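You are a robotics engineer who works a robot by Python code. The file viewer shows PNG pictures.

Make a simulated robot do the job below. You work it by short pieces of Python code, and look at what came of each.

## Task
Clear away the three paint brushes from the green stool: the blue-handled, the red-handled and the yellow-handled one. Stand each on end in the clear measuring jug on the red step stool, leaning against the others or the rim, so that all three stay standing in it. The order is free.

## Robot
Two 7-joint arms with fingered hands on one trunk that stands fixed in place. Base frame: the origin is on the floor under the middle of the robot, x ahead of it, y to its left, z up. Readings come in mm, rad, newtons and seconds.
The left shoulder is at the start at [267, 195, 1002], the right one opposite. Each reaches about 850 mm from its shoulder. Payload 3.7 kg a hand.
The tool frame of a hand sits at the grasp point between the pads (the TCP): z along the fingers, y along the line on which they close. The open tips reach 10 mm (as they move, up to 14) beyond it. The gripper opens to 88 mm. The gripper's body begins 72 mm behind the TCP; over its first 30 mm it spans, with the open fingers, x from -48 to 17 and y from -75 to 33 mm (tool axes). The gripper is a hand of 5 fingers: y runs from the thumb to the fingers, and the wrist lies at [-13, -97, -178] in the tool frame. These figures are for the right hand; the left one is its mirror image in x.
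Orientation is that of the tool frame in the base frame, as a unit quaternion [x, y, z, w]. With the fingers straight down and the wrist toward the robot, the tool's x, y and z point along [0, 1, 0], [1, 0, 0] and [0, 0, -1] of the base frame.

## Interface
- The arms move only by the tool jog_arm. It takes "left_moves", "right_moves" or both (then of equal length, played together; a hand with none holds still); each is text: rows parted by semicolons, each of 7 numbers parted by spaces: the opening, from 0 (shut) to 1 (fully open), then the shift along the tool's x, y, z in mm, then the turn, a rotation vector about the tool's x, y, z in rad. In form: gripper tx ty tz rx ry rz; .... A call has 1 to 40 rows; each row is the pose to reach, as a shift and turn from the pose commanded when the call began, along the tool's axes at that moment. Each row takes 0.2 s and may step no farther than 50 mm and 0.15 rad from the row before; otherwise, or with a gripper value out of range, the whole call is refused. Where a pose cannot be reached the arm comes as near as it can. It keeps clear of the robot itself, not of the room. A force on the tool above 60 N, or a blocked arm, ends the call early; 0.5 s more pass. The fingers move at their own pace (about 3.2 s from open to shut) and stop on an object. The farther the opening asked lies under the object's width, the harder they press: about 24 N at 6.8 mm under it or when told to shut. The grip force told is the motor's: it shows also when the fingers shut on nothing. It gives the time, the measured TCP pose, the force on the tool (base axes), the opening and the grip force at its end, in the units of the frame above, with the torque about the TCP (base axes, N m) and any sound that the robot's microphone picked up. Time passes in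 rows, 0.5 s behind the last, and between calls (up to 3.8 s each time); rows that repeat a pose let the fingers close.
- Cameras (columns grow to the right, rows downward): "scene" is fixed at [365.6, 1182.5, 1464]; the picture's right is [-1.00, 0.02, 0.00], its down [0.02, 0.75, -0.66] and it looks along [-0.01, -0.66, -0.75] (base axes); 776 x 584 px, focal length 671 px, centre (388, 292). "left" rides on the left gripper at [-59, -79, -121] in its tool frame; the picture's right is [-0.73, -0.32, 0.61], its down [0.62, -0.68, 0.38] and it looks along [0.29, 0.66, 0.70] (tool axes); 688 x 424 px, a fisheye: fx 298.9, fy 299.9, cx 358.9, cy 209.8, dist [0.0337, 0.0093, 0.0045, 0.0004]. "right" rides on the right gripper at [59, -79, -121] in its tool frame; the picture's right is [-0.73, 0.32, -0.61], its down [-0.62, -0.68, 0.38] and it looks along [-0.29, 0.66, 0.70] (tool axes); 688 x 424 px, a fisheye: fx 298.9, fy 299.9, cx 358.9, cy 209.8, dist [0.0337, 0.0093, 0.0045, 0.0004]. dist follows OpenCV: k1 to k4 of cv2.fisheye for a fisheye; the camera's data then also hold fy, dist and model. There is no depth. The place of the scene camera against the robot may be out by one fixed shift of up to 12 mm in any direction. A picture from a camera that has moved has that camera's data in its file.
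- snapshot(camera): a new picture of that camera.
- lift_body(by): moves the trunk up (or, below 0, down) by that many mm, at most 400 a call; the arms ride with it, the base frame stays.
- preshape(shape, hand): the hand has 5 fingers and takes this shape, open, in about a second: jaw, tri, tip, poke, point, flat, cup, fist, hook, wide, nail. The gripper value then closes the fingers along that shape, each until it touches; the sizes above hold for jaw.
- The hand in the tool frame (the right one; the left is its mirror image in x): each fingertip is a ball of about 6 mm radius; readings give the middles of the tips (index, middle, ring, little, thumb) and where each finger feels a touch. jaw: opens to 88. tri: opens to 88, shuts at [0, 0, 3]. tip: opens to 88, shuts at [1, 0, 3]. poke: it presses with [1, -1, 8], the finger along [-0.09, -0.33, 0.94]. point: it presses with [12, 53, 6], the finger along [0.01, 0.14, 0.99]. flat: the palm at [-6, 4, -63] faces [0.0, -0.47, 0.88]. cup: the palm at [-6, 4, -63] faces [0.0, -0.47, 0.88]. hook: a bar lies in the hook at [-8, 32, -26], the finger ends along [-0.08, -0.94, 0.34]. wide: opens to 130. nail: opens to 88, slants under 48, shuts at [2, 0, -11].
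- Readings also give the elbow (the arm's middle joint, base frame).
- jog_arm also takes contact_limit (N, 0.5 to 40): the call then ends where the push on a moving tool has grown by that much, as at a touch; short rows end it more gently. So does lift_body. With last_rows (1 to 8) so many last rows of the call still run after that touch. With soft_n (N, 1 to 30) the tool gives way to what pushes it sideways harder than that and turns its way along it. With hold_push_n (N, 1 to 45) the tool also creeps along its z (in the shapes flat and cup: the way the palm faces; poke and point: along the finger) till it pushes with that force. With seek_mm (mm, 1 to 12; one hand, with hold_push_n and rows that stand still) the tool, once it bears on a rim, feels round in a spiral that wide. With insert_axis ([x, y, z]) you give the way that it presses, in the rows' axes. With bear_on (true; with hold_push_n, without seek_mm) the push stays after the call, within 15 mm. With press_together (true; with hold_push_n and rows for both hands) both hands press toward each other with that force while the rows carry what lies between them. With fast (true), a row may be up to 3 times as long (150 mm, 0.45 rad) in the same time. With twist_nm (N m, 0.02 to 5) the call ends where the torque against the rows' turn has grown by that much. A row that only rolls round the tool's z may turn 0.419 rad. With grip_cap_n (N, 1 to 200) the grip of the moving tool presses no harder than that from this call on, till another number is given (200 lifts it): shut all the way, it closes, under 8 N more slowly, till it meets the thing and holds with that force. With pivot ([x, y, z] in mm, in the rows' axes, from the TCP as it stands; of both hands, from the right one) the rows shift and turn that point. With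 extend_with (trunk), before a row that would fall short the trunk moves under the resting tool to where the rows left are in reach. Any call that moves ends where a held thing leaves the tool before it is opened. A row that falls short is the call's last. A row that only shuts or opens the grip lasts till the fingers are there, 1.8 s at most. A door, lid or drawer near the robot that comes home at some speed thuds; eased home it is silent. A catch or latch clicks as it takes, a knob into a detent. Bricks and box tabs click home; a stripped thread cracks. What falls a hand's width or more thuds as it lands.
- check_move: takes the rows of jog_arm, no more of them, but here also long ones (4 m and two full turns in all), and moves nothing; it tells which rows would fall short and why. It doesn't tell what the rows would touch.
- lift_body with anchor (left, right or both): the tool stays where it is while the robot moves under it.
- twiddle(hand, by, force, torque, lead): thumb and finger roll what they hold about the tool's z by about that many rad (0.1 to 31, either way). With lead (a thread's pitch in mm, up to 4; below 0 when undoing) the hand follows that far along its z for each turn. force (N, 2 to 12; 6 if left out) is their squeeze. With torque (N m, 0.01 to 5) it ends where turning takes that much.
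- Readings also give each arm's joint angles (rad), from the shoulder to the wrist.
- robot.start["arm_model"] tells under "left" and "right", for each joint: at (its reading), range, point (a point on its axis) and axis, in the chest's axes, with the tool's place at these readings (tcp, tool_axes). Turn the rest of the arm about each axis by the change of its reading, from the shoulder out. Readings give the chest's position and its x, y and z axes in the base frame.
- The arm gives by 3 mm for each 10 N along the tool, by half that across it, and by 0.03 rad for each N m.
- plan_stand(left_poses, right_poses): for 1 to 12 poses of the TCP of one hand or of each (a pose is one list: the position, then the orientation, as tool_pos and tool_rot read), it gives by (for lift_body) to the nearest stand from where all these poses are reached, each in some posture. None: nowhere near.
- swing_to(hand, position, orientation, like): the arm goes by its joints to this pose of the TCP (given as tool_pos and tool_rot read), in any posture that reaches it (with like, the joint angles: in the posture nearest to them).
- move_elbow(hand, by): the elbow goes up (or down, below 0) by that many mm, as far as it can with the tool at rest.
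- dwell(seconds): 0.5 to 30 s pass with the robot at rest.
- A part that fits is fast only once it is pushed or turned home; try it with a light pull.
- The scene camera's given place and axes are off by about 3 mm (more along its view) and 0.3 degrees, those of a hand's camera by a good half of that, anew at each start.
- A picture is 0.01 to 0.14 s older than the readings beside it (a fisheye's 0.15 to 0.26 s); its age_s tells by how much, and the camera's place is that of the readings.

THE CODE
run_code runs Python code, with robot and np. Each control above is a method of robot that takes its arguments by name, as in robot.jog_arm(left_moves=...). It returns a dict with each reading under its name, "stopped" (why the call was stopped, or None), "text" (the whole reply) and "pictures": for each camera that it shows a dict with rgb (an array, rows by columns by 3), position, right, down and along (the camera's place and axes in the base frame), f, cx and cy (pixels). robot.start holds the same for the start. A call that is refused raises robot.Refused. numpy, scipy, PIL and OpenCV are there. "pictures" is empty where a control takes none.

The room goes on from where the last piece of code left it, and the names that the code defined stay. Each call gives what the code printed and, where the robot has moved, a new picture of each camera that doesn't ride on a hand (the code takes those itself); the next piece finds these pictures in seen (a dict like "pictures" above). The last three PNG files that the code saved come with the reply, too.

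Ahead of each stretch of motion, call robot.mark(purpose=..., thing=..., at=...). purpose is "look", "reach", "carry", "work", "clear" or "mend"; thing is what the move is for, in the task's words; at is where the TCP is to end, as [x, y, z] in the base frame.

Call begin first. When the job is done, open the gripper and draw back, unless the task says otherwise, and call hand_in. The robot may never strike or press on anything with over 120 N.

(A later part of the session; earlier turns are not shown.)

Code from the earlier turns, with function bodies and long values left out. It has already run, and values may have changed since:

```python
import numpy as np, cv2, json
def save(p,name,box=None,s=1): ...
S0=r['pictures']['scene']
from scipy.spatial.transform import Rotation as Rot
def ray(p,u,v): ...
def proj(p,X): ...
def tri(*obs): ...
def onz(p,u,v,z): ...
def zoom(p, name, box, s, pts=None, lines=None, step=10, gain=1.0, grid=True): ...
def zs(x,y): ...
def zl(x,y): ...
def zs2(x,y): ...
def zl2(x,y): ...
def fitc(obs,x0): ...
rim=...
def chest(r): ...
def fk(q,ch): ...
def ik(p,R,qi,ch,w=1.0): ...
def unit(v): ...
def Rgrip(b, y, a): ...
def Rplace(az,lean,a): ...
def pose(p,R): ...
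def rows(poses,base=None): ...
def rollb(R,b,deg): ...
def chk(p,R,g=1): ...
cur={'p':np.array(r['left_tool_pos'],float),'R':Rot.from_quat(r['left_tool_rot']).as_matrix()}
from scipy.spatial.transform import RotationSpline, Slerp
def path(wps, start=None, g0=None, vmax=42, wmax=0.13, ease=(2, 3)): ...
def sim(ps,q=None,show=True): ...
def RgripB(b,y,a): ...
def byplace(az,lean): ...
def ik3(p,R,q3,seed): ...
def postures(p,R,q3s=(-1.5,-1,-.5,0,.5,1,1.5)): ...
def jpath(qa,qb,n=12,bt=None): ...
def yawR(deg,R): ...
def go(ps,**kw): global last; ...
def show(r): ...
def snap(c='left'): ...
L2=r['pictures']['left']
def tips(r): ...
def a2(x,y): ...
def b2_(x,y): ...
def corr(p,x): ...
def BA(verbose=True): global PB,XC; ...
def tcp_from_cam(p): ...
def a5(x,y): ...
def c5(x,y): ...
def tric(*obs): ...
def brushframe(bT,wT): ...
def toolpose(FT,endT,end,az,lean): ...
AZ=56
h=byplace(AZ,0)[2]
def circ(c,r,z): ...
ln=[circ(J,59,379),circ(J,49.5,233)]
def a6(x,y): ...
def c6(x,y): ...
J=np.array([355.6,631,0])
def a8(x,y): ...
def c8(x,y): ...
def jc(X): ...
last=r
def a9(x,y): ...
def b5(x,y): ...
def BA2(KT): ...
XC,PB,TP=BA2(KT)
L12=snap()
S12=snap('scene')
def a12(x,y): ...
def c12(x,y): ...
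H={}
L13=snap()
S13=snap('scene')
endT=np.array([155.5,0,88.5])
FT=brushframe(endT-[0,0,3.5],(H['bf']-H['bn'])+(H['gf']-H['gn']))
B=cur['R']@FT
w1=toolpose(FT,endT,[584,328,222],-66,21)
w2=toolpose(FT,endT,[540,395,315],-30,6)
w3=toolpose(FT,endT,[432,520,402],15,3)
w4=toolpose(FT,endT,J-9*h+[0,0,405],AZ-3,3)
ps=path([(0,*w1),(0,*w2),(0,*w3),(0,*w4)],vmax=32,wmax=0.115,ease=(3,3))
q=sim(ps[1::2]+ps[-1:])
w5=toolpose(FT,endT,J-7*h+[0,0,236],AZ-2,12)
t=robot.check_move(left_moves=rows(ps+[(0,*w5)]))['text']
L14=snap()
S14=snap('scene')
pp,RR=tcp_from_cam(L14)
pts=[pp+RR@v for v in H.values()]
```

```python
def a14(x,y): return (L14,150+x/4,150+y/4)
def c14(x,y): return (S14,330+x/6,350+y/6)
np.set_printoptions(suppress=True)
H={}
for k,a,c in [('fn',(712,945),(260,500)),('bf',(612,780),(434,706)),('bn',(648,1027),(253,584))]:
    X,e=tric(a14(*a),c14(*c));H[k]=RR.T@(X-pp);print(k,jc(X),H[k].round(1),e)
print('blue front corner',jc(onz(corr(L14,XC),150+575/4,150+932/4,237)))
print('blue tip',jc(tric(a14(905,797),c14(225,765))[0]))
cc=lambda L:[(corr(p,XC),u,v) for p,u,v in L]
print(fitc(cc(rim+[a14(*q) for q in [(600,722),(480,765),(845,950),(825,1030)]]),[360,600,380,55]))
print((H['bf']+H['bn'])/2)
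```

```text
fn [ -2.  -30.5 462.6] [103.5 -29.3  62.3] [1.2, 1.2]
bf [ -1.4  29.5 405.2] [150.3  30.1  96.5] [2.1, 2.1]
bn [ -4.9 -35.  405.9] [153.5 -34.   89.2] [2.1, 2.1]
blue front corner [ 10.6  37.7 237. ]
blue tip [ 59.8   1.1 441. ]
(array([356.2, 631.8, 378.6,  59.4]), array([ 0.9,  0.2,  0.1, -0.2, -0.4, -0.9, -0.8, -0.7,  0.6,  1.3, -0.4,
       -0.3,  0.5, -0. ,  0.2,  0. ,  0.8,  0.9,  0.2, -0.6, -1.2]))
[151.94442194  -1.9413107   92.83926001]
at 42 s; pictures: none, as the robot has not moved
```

```python
cur['p']=cur['p']+[-0.2,-1.8,0]
endT=np.array([152,-2,93.]);FT=brushframe(endT-[0,0,4],H['bf']-H['bn'])
w4=toolpose(FT,endT,J-3*h+[0,0,320],AZ,7);w5=toolpose(FT,endT,J-2.5*h+[0,0,245],AZ,12)
robot.mark(purpose='carry',thing='yellow-handled paint brush',at=[float(v) for v in w5[0]-[0,0,8]])
ps=path([(0,*w4),(0,*w5)],vmax=28,ease=(2,3))
t=robot.check_move(left_moves=rows(ps))['text'];print(t)
assert t.startswith('every row')
r=go(ps)
print()
ps=[(0,w5[0]-[0,0,1.2*i],w5[1]) for i in range(1,12)]
r=go(ps,contact_limit=2.0)
L15=snap();S15=snap('scene')
pp,RR=tcp_from_cam(L15);print(jc(pp+RR@endT))
pts=[pp+RR@v for v in H.values()]
zoom(L15,'a.png',(150,150,480,424),3.6,pts=pts,lines=ln,gain=1.3,grid=False)
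zoom(S15,'c.png',(330,400,460,550),7,pts=pts,gain=1.2,grid=False)
```

```text
every row is in reach
left fingertips at the last pose, as now bent (base frame): [[364.0, 671.0, 424.0], [359.0, 661.0, 413.0], [353.0, 606.0, 442.0], [349.0, 597.0, 437.0], [388.0, 651.0, 418.0]]
time: 44.3
left_tool_pos: [372.6, 656.3, 420.3]
left_tool_rot: [-0.468, 0.785, 0.224, 0.338]
left_wrist_force: [-1.2, 0.0, 0.3]
left_ft_torque: [-0.02, 0.02, 0.06]
left_gripper_width: 16.2
left_grip_force: 21.9
left_shape: tri
left_fingertips: [[-6.7, 15.2, 2.9], [6.8, 13.7, 3.4], [20.9, -3.6, -54.9], [31.7, -4.8, -58.4], [0.2, -16.0, 1.7]]
left_touch: [[-6.8, 12.1, 2.9], [7.0, 12.8, 8.9], -, -, [-0.8, -13.1, 2.7]]
left_joint angles: [0.529, 0.33, 0.515, 1.326, 2.515, 1.133, -0.297]
left_elbow: [185.2, 318.6, 677.1]
left joints allow a turn about the tool's z of: [4.363, -2.793]
trunk travel left (down, up): [1.0, 416.0]
chest position: [270.5, 0.1, 985.5]
chest axes: [[0.598, 0.0, -0.8015], [0.0, 1.0, 0.0], [0.8015, 0.0, 0.598]]
err [-0.8 -0.3  0.3] [ 0.001 -0.002 -0.005]

time: 46.0
left_tool_pos: [373.7, 656.8, 417.1]
left_tool_rot: [-0.468, 0.785, 0.224, 0.338]
left_wrist_force: [0.5, 0.1, 0.4]
left_ft_torque: [-0.02, 0.03, -0.03]
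left_gripper_width: 16.5
left_grip_force: 22.4
left_shape: tri
left_fingertips: [[-6.7, 15.2, 2.9], [6.8, 13.7, 3.4], [20.9, -3.6, -54.9], [31.7, -4.8, -58.4], [0.2, -16.0, 1.7]]
left_touch: [[-7.8, 11.6, 3.2], [7.5, 12.9, 9.6], -, -, [0.1, -12.8, 2.3]]
left_joint angles: [0.538, 0.332, 0.511, 1.304, 2.506, 1.121, -0.284]
left_elbow: [184.4, 317.5, 671.3]
left joints allow a turn about the tool's z of: [4.363, -2.618]
trunk travel left (down, up): [1.0, 417.0]
chest position: [270.4, 0.1, 985.5]
chest axes: [[0.5981, 0.0, -0.8014], [0.0, 1.0, 0.0], [0.8014, 0.0, 0.5981]]
stopped in row 6 (left hand): the force on the tool changed by as much as was asked; the commanded pose now lies on the row's line, as far along as the tool got
err [ 0.3  0.2 10.3] [ 0.001 -0.002 -0.005]
[ -2.   -1.6 241.1]
at 46 s; pictures: scene, a.png, c.png
```

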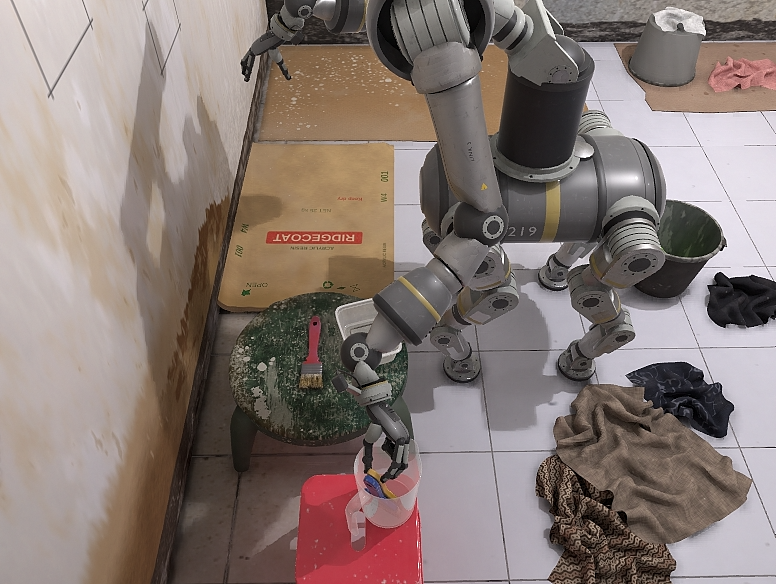

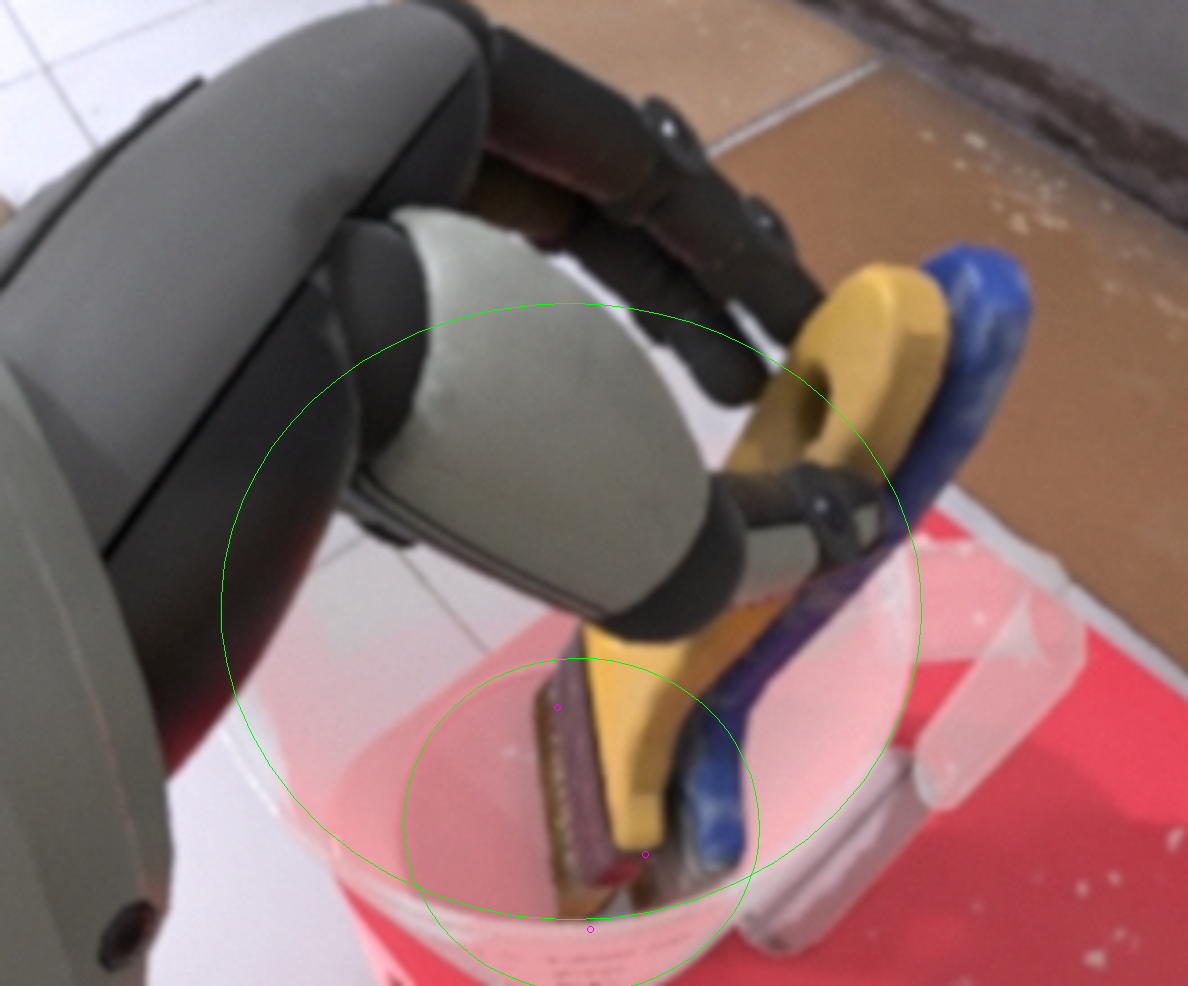

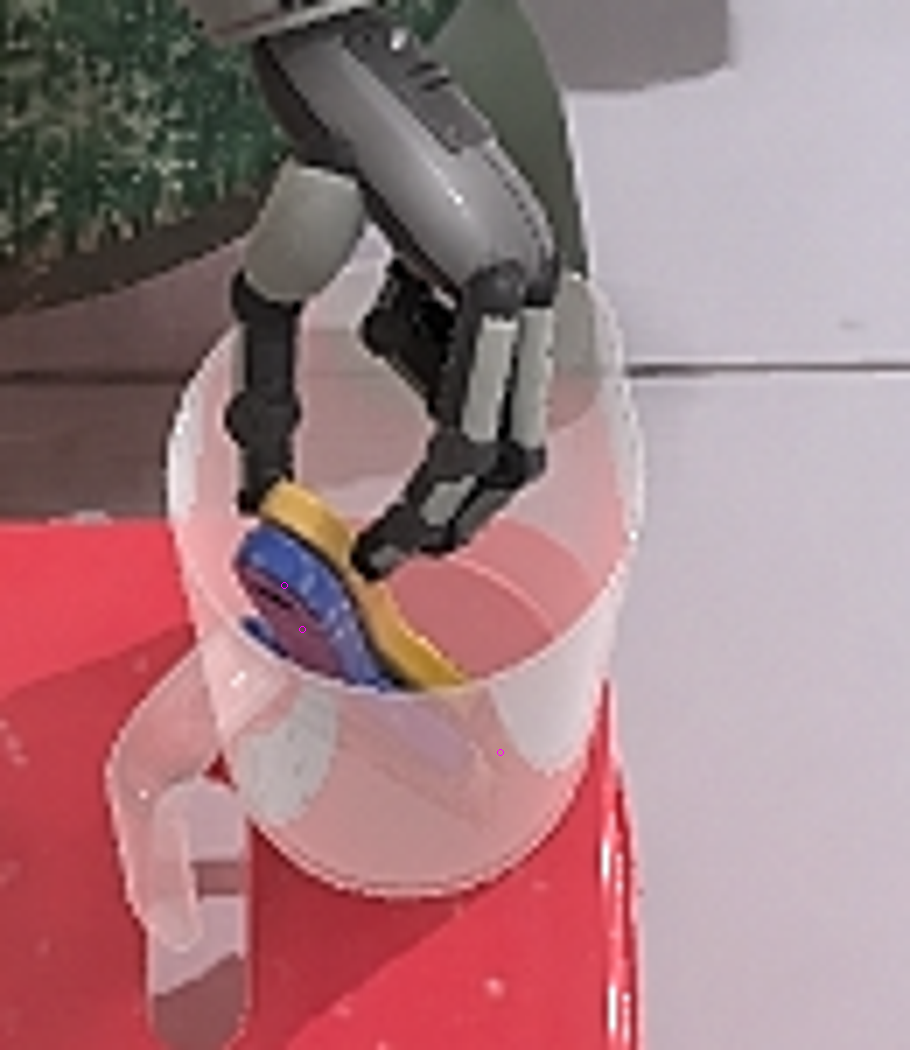

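```python
cur['p']=w5[0]-[0,0,3.4];cur['R']=w5[1]
back=cur['p']-45*h+[0,0,62]
robot.mark(purpose='clear',thing='yellow-handled paint brush',at=[float(v) for v in back])
ps=[(0.46,cur['p'],cur['R'])]+path([(0.48,back,cur['R'])],g0=0.46,vmax=30,ease=(2,1))
r=go(ps)
L16=snap();S16=snap('scene')
zoom(L16,'a.png',(200,150,530,424),3.6,gain=1.3,grid=False)
zoom(S16,'c.png',(330,400,460,550),7,gain=1.2,grid=False)
CH=chest(last)
pR=np.array([523.1,172,210.9])
for aR in (8,):
    RRd=Rgrip([0,1,0],[1,0,0],aR);preR=pR-60*RRd[:,2]
    sl=Slerp([0,1],Rot.from_matrix([cur['R'],RRd]))
    for nm,wp in [('direct',[(0.48,[400,520,480],sl(0.25).as_matrix()),(0.48,[500,280,380],sl(0.75).as_matrix())]),
                  ('early',[(0.48,[430,530,490],sl(0.5).as_matrix()),(0.48,[530,300,390],sl(0.95).as_matrix())]),
                  ('rev',[(0.48,[430,520,500],Rplace(0,20,30)),(0.48,[530,300,400],Rplace(-75,60,12))])]:
        ps=path(wp+[(0.48,preR,RRd)],vmax=45,wmax=0.14)
        print(nm,len(ps),sim(ps,show=False).round(2))
        print(robot.check_move(left_moves=rows(ps+[(0.48,pR-[0,0,3],RRd)]))['text'].split('\n')[0])
    postures(pR,RRd,(-2.3,-2,-1.7,-1.4));postures(preR,RRd,(-2.3,-2,-1.7,-1.4))
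```

```text
time: 48.6
left_tool_pos: [348.6, 619.8, 477.8]
left_tool_rot: [-0.469, 0.785, 0.224, 0.338]
left_wrist_force: [-0.9, -0.1, -0.3]
left_ft_torque: [-0.01, -0.02, -0.05]
left_gripper_width: 41.5
left_grip_force: 0.1
left_shape: tri
left_fingertips: [[-7.2, 27.0, 3.1], [7.0, 27.7, 2.3], [21.0, -5.8, -46.9], [29.7, -7.0, -51.7], [-0.3, -27.7, 2.4]]
left_joint angles: [0.356, 0.236, 0.569, 1.691, 2.56, 1.271, -0.407]
left_elbow: [127.9, 287.5, 685.4]
left joints allow a turn about the tool's z of: [4.014, -2.793]
trunk travel left (down, up): [1.0, 417.0]
chest position: [270.4, 0.1, 985.5]
chest axes: [[0.5981, 0.0, -0.8014], [0.0, 1.0, 0.0001], [0.8014, 0.0, 0.5981]]
err [ 0.3  0.5 -0.8] [ 0.    -0.002 -0.003]
direct 22 [ 0.75  0.37 -0.74  1.32  2.46  0.68 -1.87]
left hand would fall short: row 14 (row 14: the arm would meet the robot's body; short by 27.0 mm and 0.122 rad; no clear posture reaches the last pose from here; with extend_with the robot looks for a place from which the rows are in reach)
early 26 [ 0.76  0.38 -0.76  1.32  2.46  0.69 -1.85]
every row is in reach
rev 25 [ 0.85  0.45 -0.95  1.32  2.5   0.76 -1.71]
every row is in reach
   [ 1.46  0.28 -2.3   0.93 -0.25 -0.9   2.39] el [431. 265. 679.] wr [426. 160. 389.]
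   [ 1.35  0.35 -2.    0.93  2.73  0.85 -0.91] el [403. 283. 671.] wr [426. 160. 389.]
   [ 1.35  0.35 -2.    0.93 -0.41 -0.85  2.23] el [403. 283. 671.] wr [426. 160. 389.]
   [ 1.23  0.38 -1.7   0.93  2.59  0.79 -1.07] el [373. 292. 663.] wr [426. 160. 389.]
   [ 1.23  0.38 -1.7   0.93 -0.55 -0.79  2.07] el [373. 292. 663.] wr [426. 160. 389.]
   [ 1.1   0.38 -1.4   0.93  2.46  0.72 -1.23] el [341. 291. 655.] wr [426. 160. 389.]
   [ 1.1   0.38 -1.4   0.93 -0.68 -0.72  1.91] el [341. 291. 655.] wr [426. 160. 389.]
   [ 1.6   0.41 -2.3   1.32 -0.2  -1.09  2.28] el [463. 308. 712.] wr [426. 151. 448.]
   [ 1.45  0.5  -2.    1.32  2.81  1.04 -1.06] el [422. 332. 699.] wr [426. 151. 448.]
   [ 1.45  0.5  -2.    1.32 -0.33 -1.04  2.08] el [422. 332. 699.] wr [426. 151. 448.]
   [ 1.28  0.55 -1.7   1.32  2.71  0.98 -1.24] el [380. 342. 686.] wr [426. 151. 448.]
   [ 1.28  0.55 -1.7   1.32 -0.43 -0.98  1.9 ] el [380. 343. 686.] wr [426. 151. 448.]
   [ 1.1   0.54 -1.4   1.32  2.62  0.9  -1.42] el [338. 342. 674.] wr [426. 151. 448.]
   [ 1.1   0.54 -1.4   1.32 -0.52 -0.9   1.72] el [338. 342. 674.] wr [426. 151. 448.]
at 49 s; pictures: scene, a.png, c.png
```

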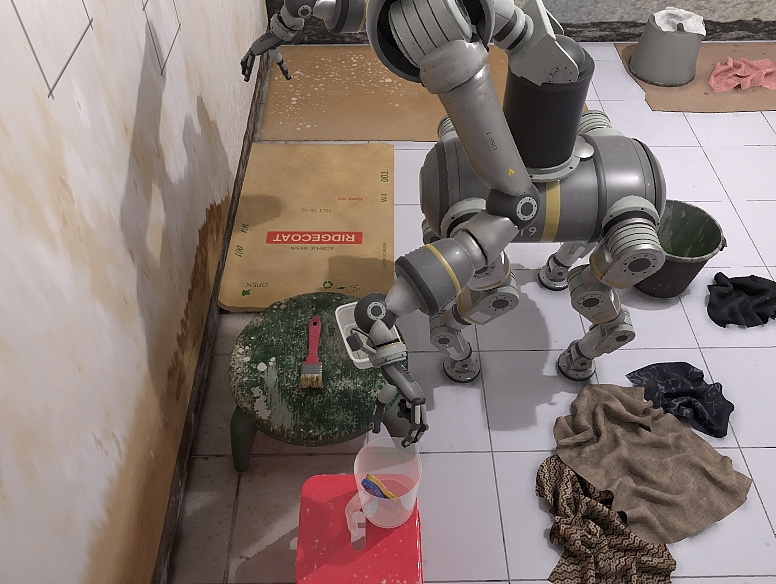

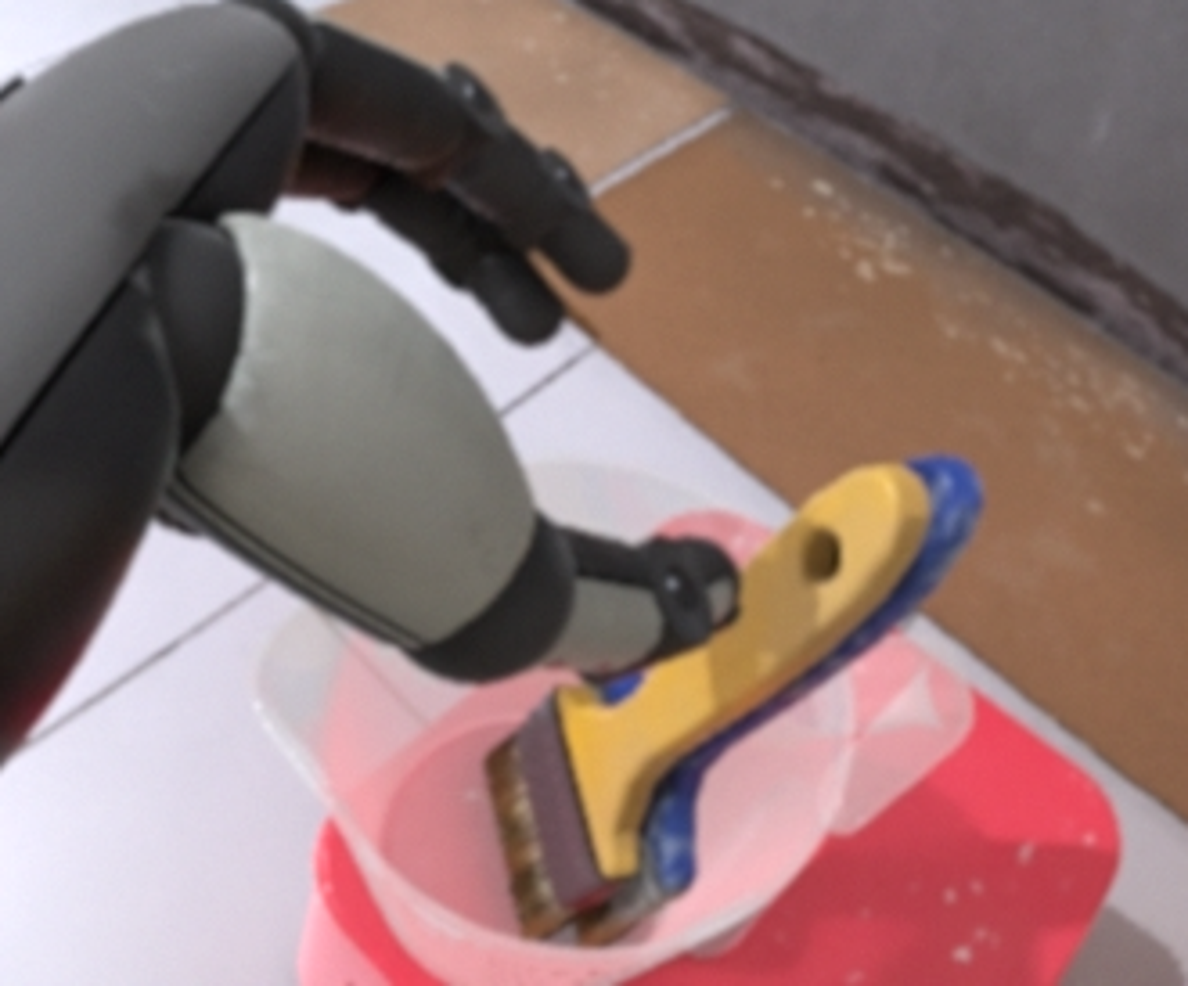

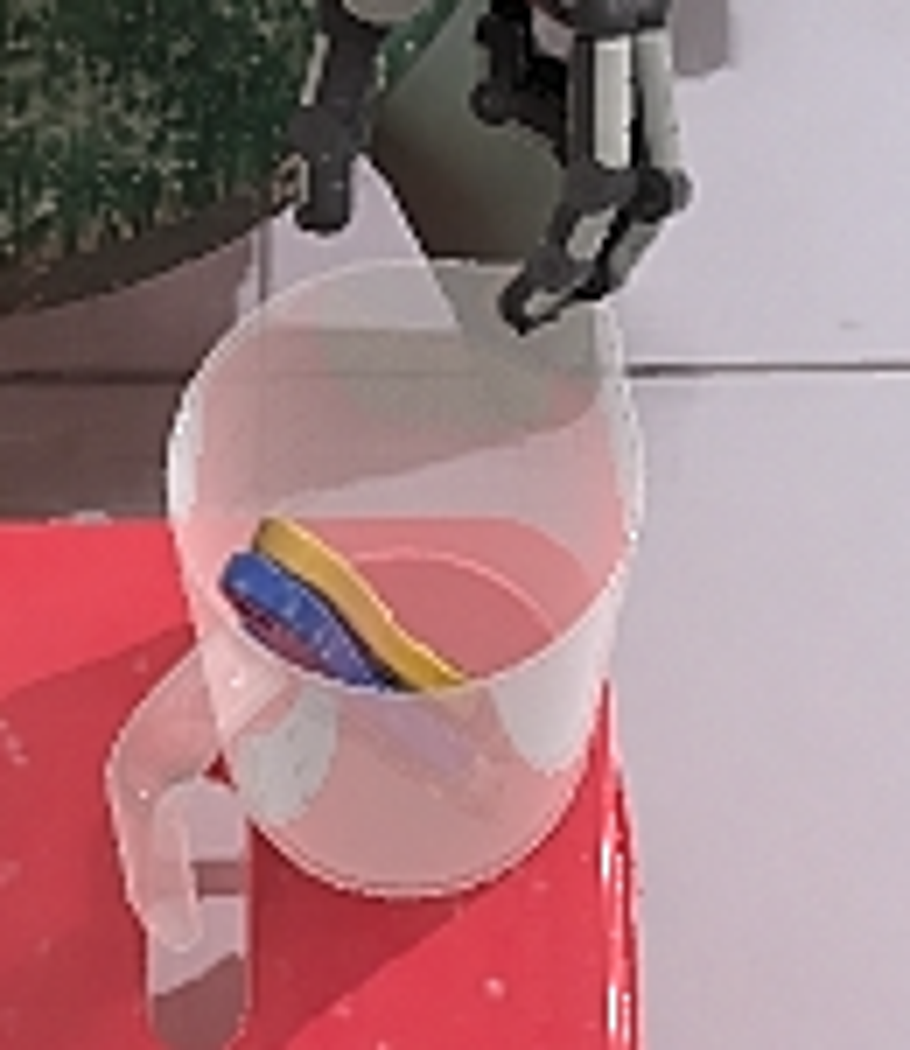

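```python
print('tray rim',[onz(corr(L2,XC),370+x/4.5,110+y/4.5,252).round(1) for x,y in [(620,858),(690,884),(760,868),(850,820)]],onz(corr(S0,XC),335,313,252).round(1))
aR=8;RRd=Rgrip([0,1,0],[1,0,0],aR);pR=np.array([523.3,172,211.]);preR=pR+[2,-6,55]
ps=path([(0.46,[430,520,495],Rplace(0,20,30)),(0.42,[535,300,390],Rplace(-75,60,12)),(0.41,preR,RRd)],vmax=45,wmax=0.14)
t=robot.check_move(left_moves=rows(ps+[(0.41,pR-[0,0,3],RRd)]))['text'];print(t)
assert t.startswith('every row')
robot.mark(purpose='reach',thing='red-handled paint brush',at=[float(v) for v in pR])
r=go(ps)
```

```text
tray rim [array([463.4, 152.4, 252. ]), array([470.2, 162.6, 252. ]), array([470.9, 173.9, 252. ]), array([468.4, 188.7, 252. ])] [472.2 171.4 252. ]
every row is in reach
left fingertips at the last pose, as now bent (base frame): [[551.0, 167.0, 202.0], [551.0, 180.0, 205.0], [518.0, 187.0, 256.0], [517.0, 195.0, 262.0], [496.0, 173.0, 204.0]]
time: 54.7
left_tool_pos: [525.8, 166.5, 265.8]
left_tool_rot: [0.706, 0.705, 0.051, -0.049]
left_wrist_force: [0.9, 0.2, 0.0]
left_ft_torque: [-0.03, 0.0, -0.03]
left_gripper_width: 36.8
left_grip_force: 0.0
left_shape: tri
left_fingertips: [[-7.7, 24.5, 3.5], [7.6, 24.1, 3.6], [21.0, -5.8, -46.9], [29.7, -7.0, -51.7], [0.3, -25.2, 3.1]]
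left_joint angles: [0.906, 0.473, -1.045, 1.29, 2.51, 0.773, -1.634]
left_elbow: [286.9, 326.1, 659.2]
left joints allow a turn about the tool's z of: [4.189, -0.175]
trunk travel left (down, up): [1.0, 417.0]
chest position: [270.2, 0.5, 984.9]
chest axes: [[0.5968, 0.0, -0.8024], [0.0, 1.0, 0.0], [0.8024, 0.0, 0.5968]]
err [ 0.5  0.5 -0.2] [ 0.002 -0.003 -0.002]
at 55 s; pictures: scene
```

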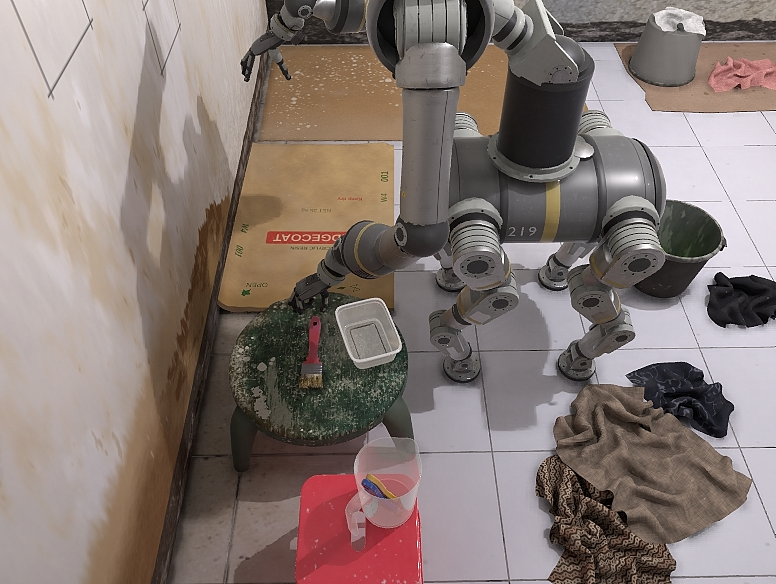

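```python
L17=snap();S17=snap('scene')
pp,RR=tcp_from_cam(L17);print(pp,pp-cur['p'],Rot.from_matrix(RR@cur['R'].T).as_rotvec())
zoom(corr(L17,XC),'a.png',(270,150,560,424),4.2,pts=[PB[k] for k in PB if k[0] in 'rs'],gain=1.5)
zoom(S17,'c.png',(260,250,410,400),7,pts=tips(last),gain=1.3,grid=False)
```

```text
[527.38900066 167.27186737 263.91980665] [ 2.08900066  1.27186737 -2.08019335] [ 0.00205497 -0.0010621  -0.00358169]
at 55 s; pictures: a.png, c.png
```

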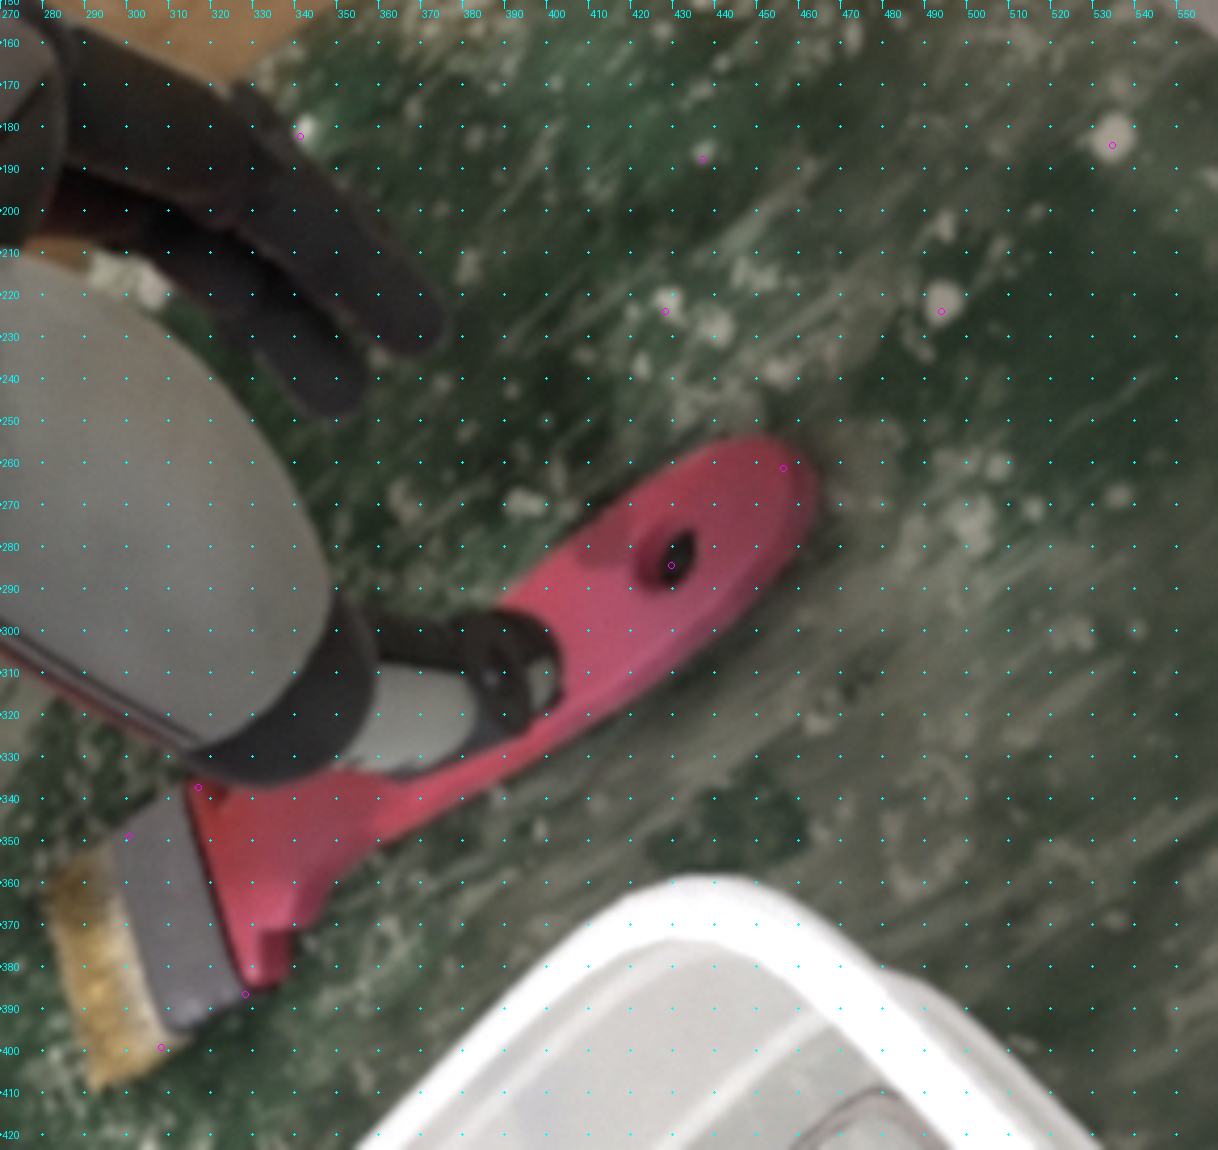

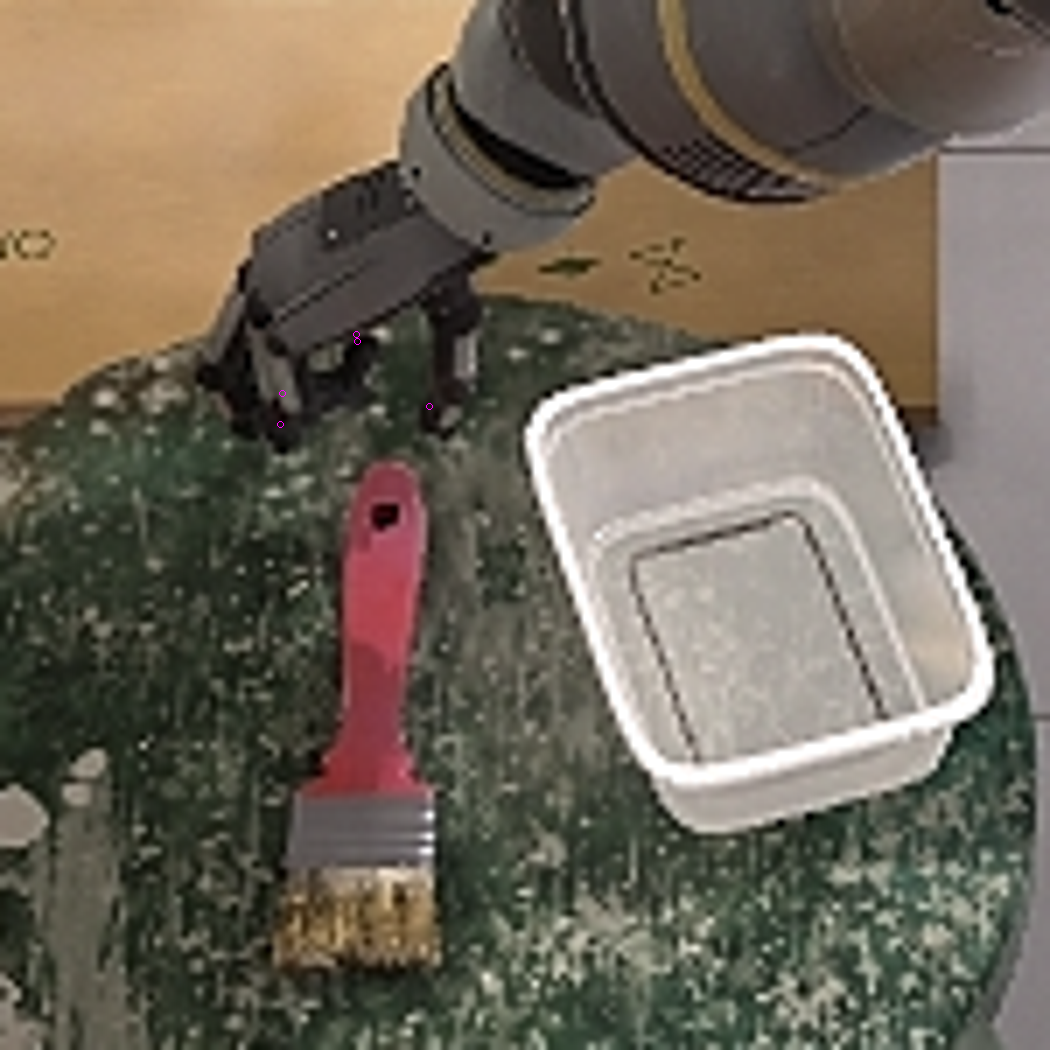

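```python
pR=np.array([522.8,171.5,211.])
robot.mark(purpose='reach',thing='red-handled paint brush',at=[float(v) for v in pR])
ps=path([(0.41,pR+[0,0,4],RRd)],vmax=15,ease=(0,1))+[(0.41,pR+[0,0,4-i],RRd) for i in range(1,7)]
t=robot.check_move(left_moves=rows(ps))['text'];print(t)
assert t.startswith('every row')
r=go(ps,contact_limit=2.0)
z=r['left_tool_pos'][2];print(tips(r))
if r['stopped'] and z<214:
    cur['p']=np.array([pR[0],pR[1],z]);cur['R']=RRd
    r=go([(0,cur['p'],cur['R'])],grip_cap_n=22);print(tips(r))
L18=snap();S18=snap('scene')
zoom(L18,'a.png',(220,150,520,424),4,gain=1.6,grid=False)
zoom(S18,'c.png',(260,250,410,400),7,gain=1.3,grid=False)
```

```text
every row is in reach
left fingertips at the last pose, as now bent (base frame): [[547.0, 166.0, 203.0], [547.0, 180.0, 206.0], [517.0, 187.0, 257.0], [516.0, 195.0, 263.0], [498.0, 173.0, 205.0]]
time: 58.2
left_tool_pos: [522.8, 173.0, 210.8]
left_tool_rot: [0.706, 0.705, 0.051, -0.048]
left_wrist_force: [0.8, 0.5, 1.8]
left_ft_torque: [-0.03, -0.08, 0.0]
left_gripper_width: 37.2
left_grip_force: 0.0
left_shape: tri
left_fingertips: [[-7.7, 24.5, 3.5], [7.6, 24.1, 3.6], [21.0, -5.8, -46.9], [29.7, -7.0, -51.7], [0.3, -25.2, 3.1]]
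left_touch: [[-11.3, 24.8, 9.8], -, -, -, -]
left_joint angles: [0.949, 0.332, -1.037, 0.934, 2.293, 0.609, -1.412]
left_elbow: [306.5, 277.4, 645.1]
left joints allow a turn about the tool's z of: [1.92, 0.0]
trunk travel left (down, up): [2.0, 417.0]
chest position: [270.1, 0.5, 985.0]
chest axes: [[0.597, 0.0, -0.8023], [0.0, 1.0, 0.0001], [0.8023, 0.0, 0.597]]
stopped in row 8 (left hand): the force on the tool changed by as much as was asked; the commanded pose now lies on the row's line, as far along as the tool got
err [0.  1.5 1.8] [ 0.    -0.004 -0.002]
[[547.30633688 165.82233922 206.36033352]
 [546.92381188 180.98706993 208.3961668 ]
 [516.82034695 187.25525957 260.14856962]
 [515.60926121 195.20181474 266.11141562]
 [497.61401027 173.7729545  207.66815346]]
time: 60.7
left_tool_pos: [523.9, 172.7, 212.3]
left_tool_rot: [0.706, 0.705, 0.052, -0.045]
left_wrist_force: [1.8, 0.9, 7.3]
left_mean force: [1.8, 0.17, 5.3]
left_ft_torque: [-0.06, -0.12, 0.02]
left_gripper_width: 18.2
left_grip_force: 22.2
left_shape: tri
left_fingertips: [[-7.7, 14.4, 3.6], [7.7, 16.3, 1.6], [21.3, -6.3, -51.1], [29.3, -7.1, -56.1], [-0.2, -17.2, 2.3]]
left_touch: [[-9.1, 12.6, 6.5], [8.0, 11.7, 1.5], -, -, [1.1, -13.5, 1.4]]
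left_joint angles: [0.951, 0.33, -1.035, 0.93, 2.285, 0.607, -1.401]
left_elbow: [306.5, 277.4, 645.1]
left joints allow a turn about the tool's z of: [1.92, 0.0]
trunk travel left (down, up): [2.0, 417.0]
chest position: [269.8, 0.4, 985.0]
chest axes: [[0.5972, 0.0001, -0.8021], [0.0, 1.0, 0.0001], [0.8021, -0.0001, 0.5972]]
err [1.1 1.2 1.5] [-0.002 -0.01  -0.002]
[[538.32954439 165.53495536 207.82111799]
 [540.22077585 180.51243064 211.92824323]
 [517.106329   186.8205521  265.77004809]
 [516.26236335 194.06278807 271.80972855]
 [506.72364931 172.85254102 209.82619562]]
at 61 s; pictures: scene, a.png, c.png
```

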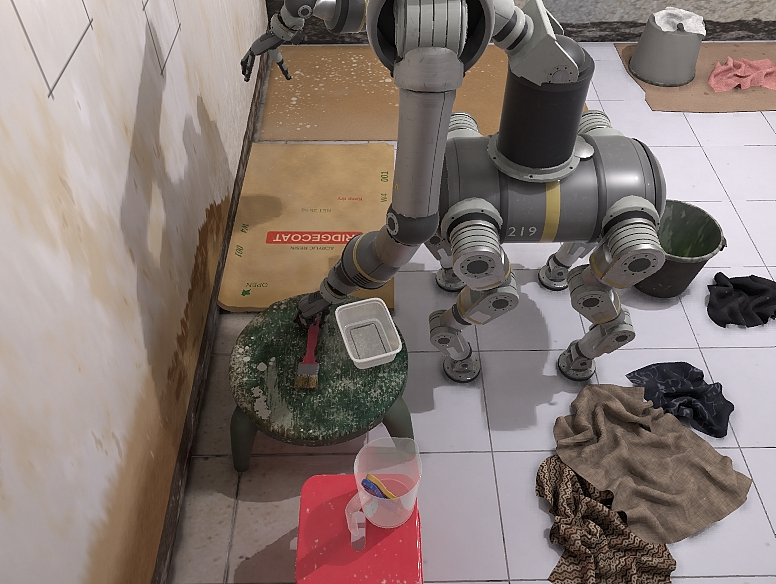

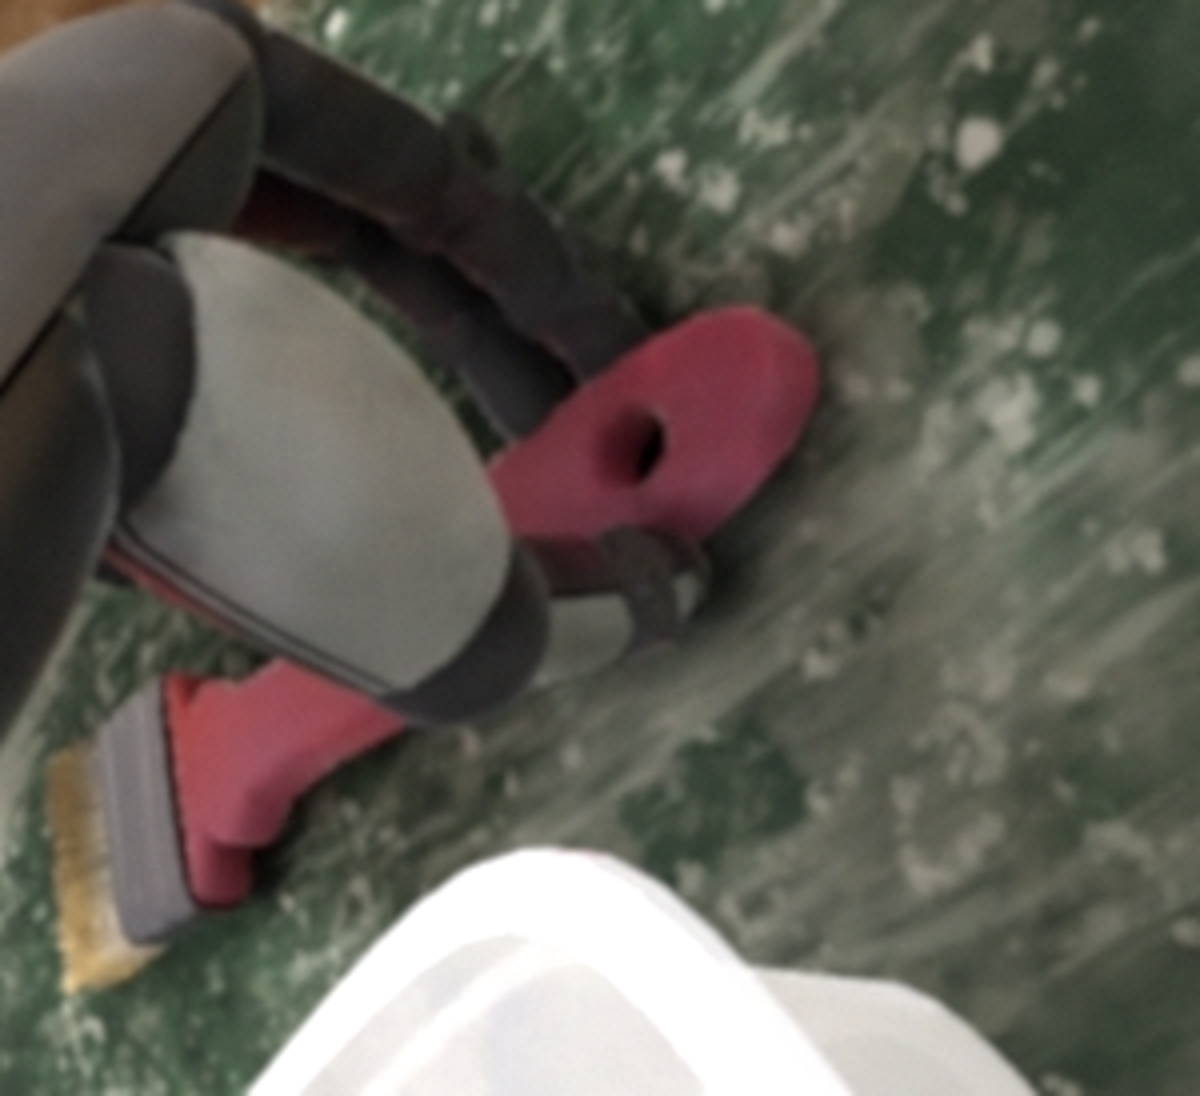

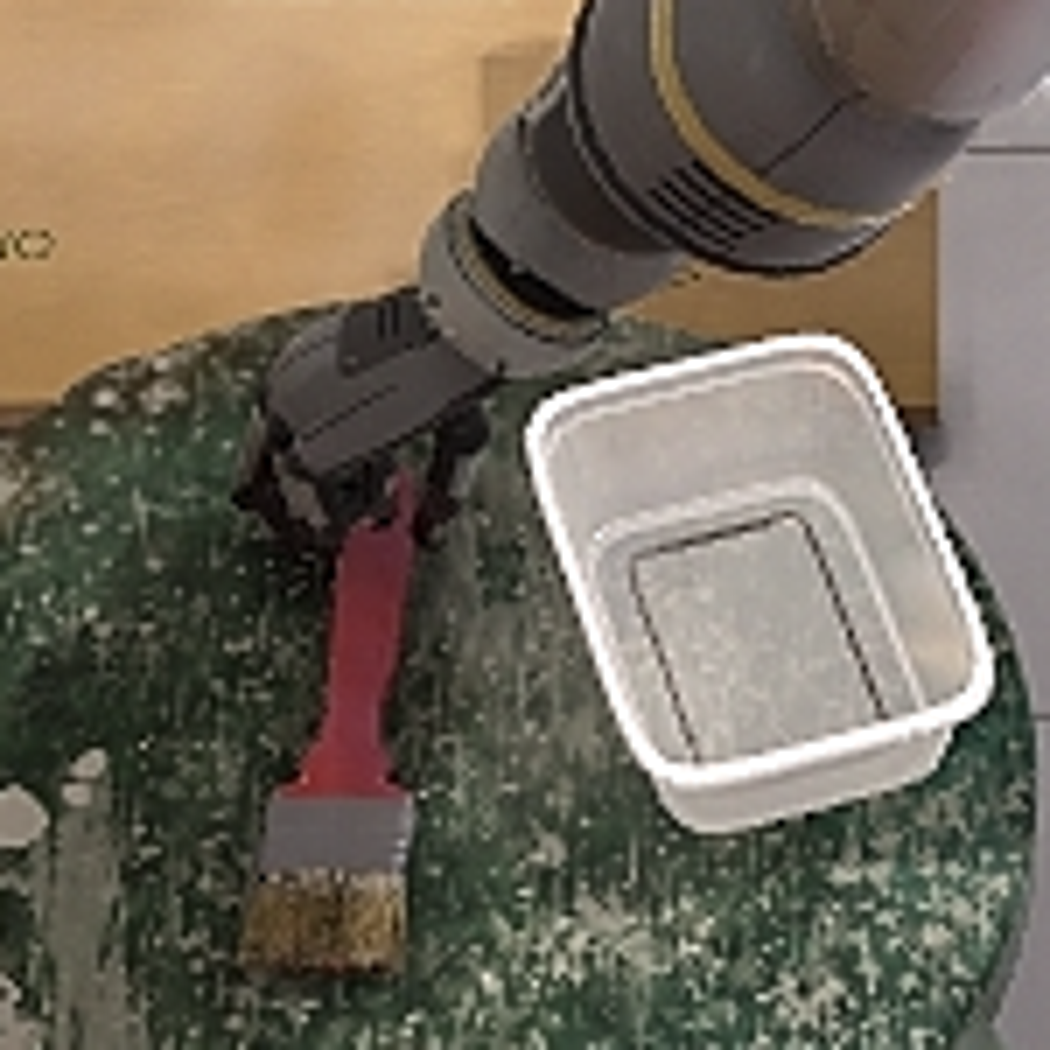

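```python
robot.mark(purpose='carry',thing='red-handled paint brush',at=[368,650,412])
CH=chest(last)
p0=cur['p'].copy()
ps=path([(0,p0+[2,1,35],Rplace(-90,84,aR)),(0,p0+[14,40,140],Rplace(-85,52,aR))],vmax=28,ease=(3,2))
bt=RRd.T@np.array([11,177,-4])
for g,p,R in ps: print(p.round(),(p+R@bt).round())
sim(ps)
t=robot.check_move(left_moves=rows(ps))['text'];print(t)
assert t.startswith('every row')
r=go(ps)
L19=snap();S19=snap('scene')
pp,RR=tcp_from_cam(L19)
zoom(L19,'a.png',(220,150,520,424),4,pts=[pp+RR@bt],gain=1.6,grid=False)
zoom(S19,'c.png',(260,250,410,400),7,pts=[pp+RR@bt],gain=1.3,grid=False)
```

```text
[523. 172. 217.] [534. 348. 210.]
[524. 172. 229.] [535. 348. 216.]
[525. 173. 248.] [536. 348. 224.]
[527. 176. 273.] [537. 348. 231.]
[529. 183. 296.] [537. 349. 236.]
[532. 191. 317.] [537. 350. 239.]
[534. 201. 335.] [536. 350. 239.]
[536. 208. 346.] [536. 350. 239.]
[537. 212. 351.] [536. 349. 239.]
[523. 172. 217.] [ 0.94  0.35 -1.04  0.98  2.33  0.61 -1.44] 0.0 el [301. 287. 648.] wr [426. 162. 395.]
[524. 172. 229.] [ 0.93  0.41 -1.04  1.08  2.39  0.61 -1.47] 0.0 el [297. 303. 653.] wr [427. 169. 408.]
[525. 173. 248.] [ 0.91  0.48 -1.03  1.2   2.46  0.6  -1.49] 0.0 el [292. 326. 662.] wr [428. 180. 426.]
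[527. 176. 273.] [ 0.89  0.57 -1.03  1.33  2.53  0.55 -1.48] 0.0 el [287. 354. 675.] wr [430. 201. 449.]
[529. 183. 296.] [ 0.87  0.66 -1.    1.43  2.57  0.47 -1.43] 0.0 el [281. 379. 690.] wr [431. 225. 468.]
[532. 191. 317.] [ 0.83  0.73 -0.94  1.49  2.59  0.37 -1.36] 0.0 el [274. 398. 704.] wr [432. 251. 483.]
[534. 201. 335.] [ 0.78  0.77 -0.85  1.52  2.59  0.24 -1.29] 0.0 el [262. 410. 714.] wr [432. 277. 493.]
[536. 208. 346.] [ 0.73  0.78 -0.78  1.52  2.59  0.15 -1.25] 0.0 el [254. 415. 718.] wr [432. 294. 497.]
[537. 212. 351.] [ 0.71  0.78 -0.74  1.52  2.59  0.1  -1.23] 0.0 el [249. 416. 720.] wr [432. 302. 499.]
every row is in reach
left fingertips at the last pose, as now bent (base frame): [[552.0, 205.0, 351.0], [553.0, 220.0, 345.0], [527.0, 255.0, 384.0], [525.0, 265.0, 384.0], [520.0, 210.0, 349.0]]
time: 63.7
left_tool_pos: [536.8, 212.3, 349.6]
left_tool_rot: [0.655, 0.711, -0.174, 0.188]
left_wrist_force: [0.6, 0.3, -0.6]
left_ft_torque: [-0.01, 0.0, 0.01]
left_gripper_width: 18.6
left_grip_force: 15.6
left_shape: tri
left_fingertips: [[-5.9, 13.2, 4.7], [7.1, 15.4, 3.4], [20.5, -4.4, -55.6], [30.1, -4.7, -59.4], [0.4, -18.1, 1.8]]
left_touch: [[-6.8, 10.9, 3.8], [7.7, 12.2, 3.2], -, -, [-0.2, -14.6, 1.6]]
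left_joint angles: [0.723, 0.791, -0.754, 1.52, 2.553, 0.108, -1.194]
left_elbow: [252.2, 420.0, 719.9]
left joints allow a turn about the tool's z of: [2.793, -0.524]
trunk travel left (down, up): [2.0, 417.0]
chest position: [270.2, 0.5, 984.9]
chest axes: [[0.5968, 0.0, -0.8024], [0.0, 1.0, 0.0], [0.8024, 0.0, 0.5968]]
err [ 0.   0.8 -1.2] [ 0.005  0.002 -0.006]
at 64 s; pictures: scene, a.png, c.png
```

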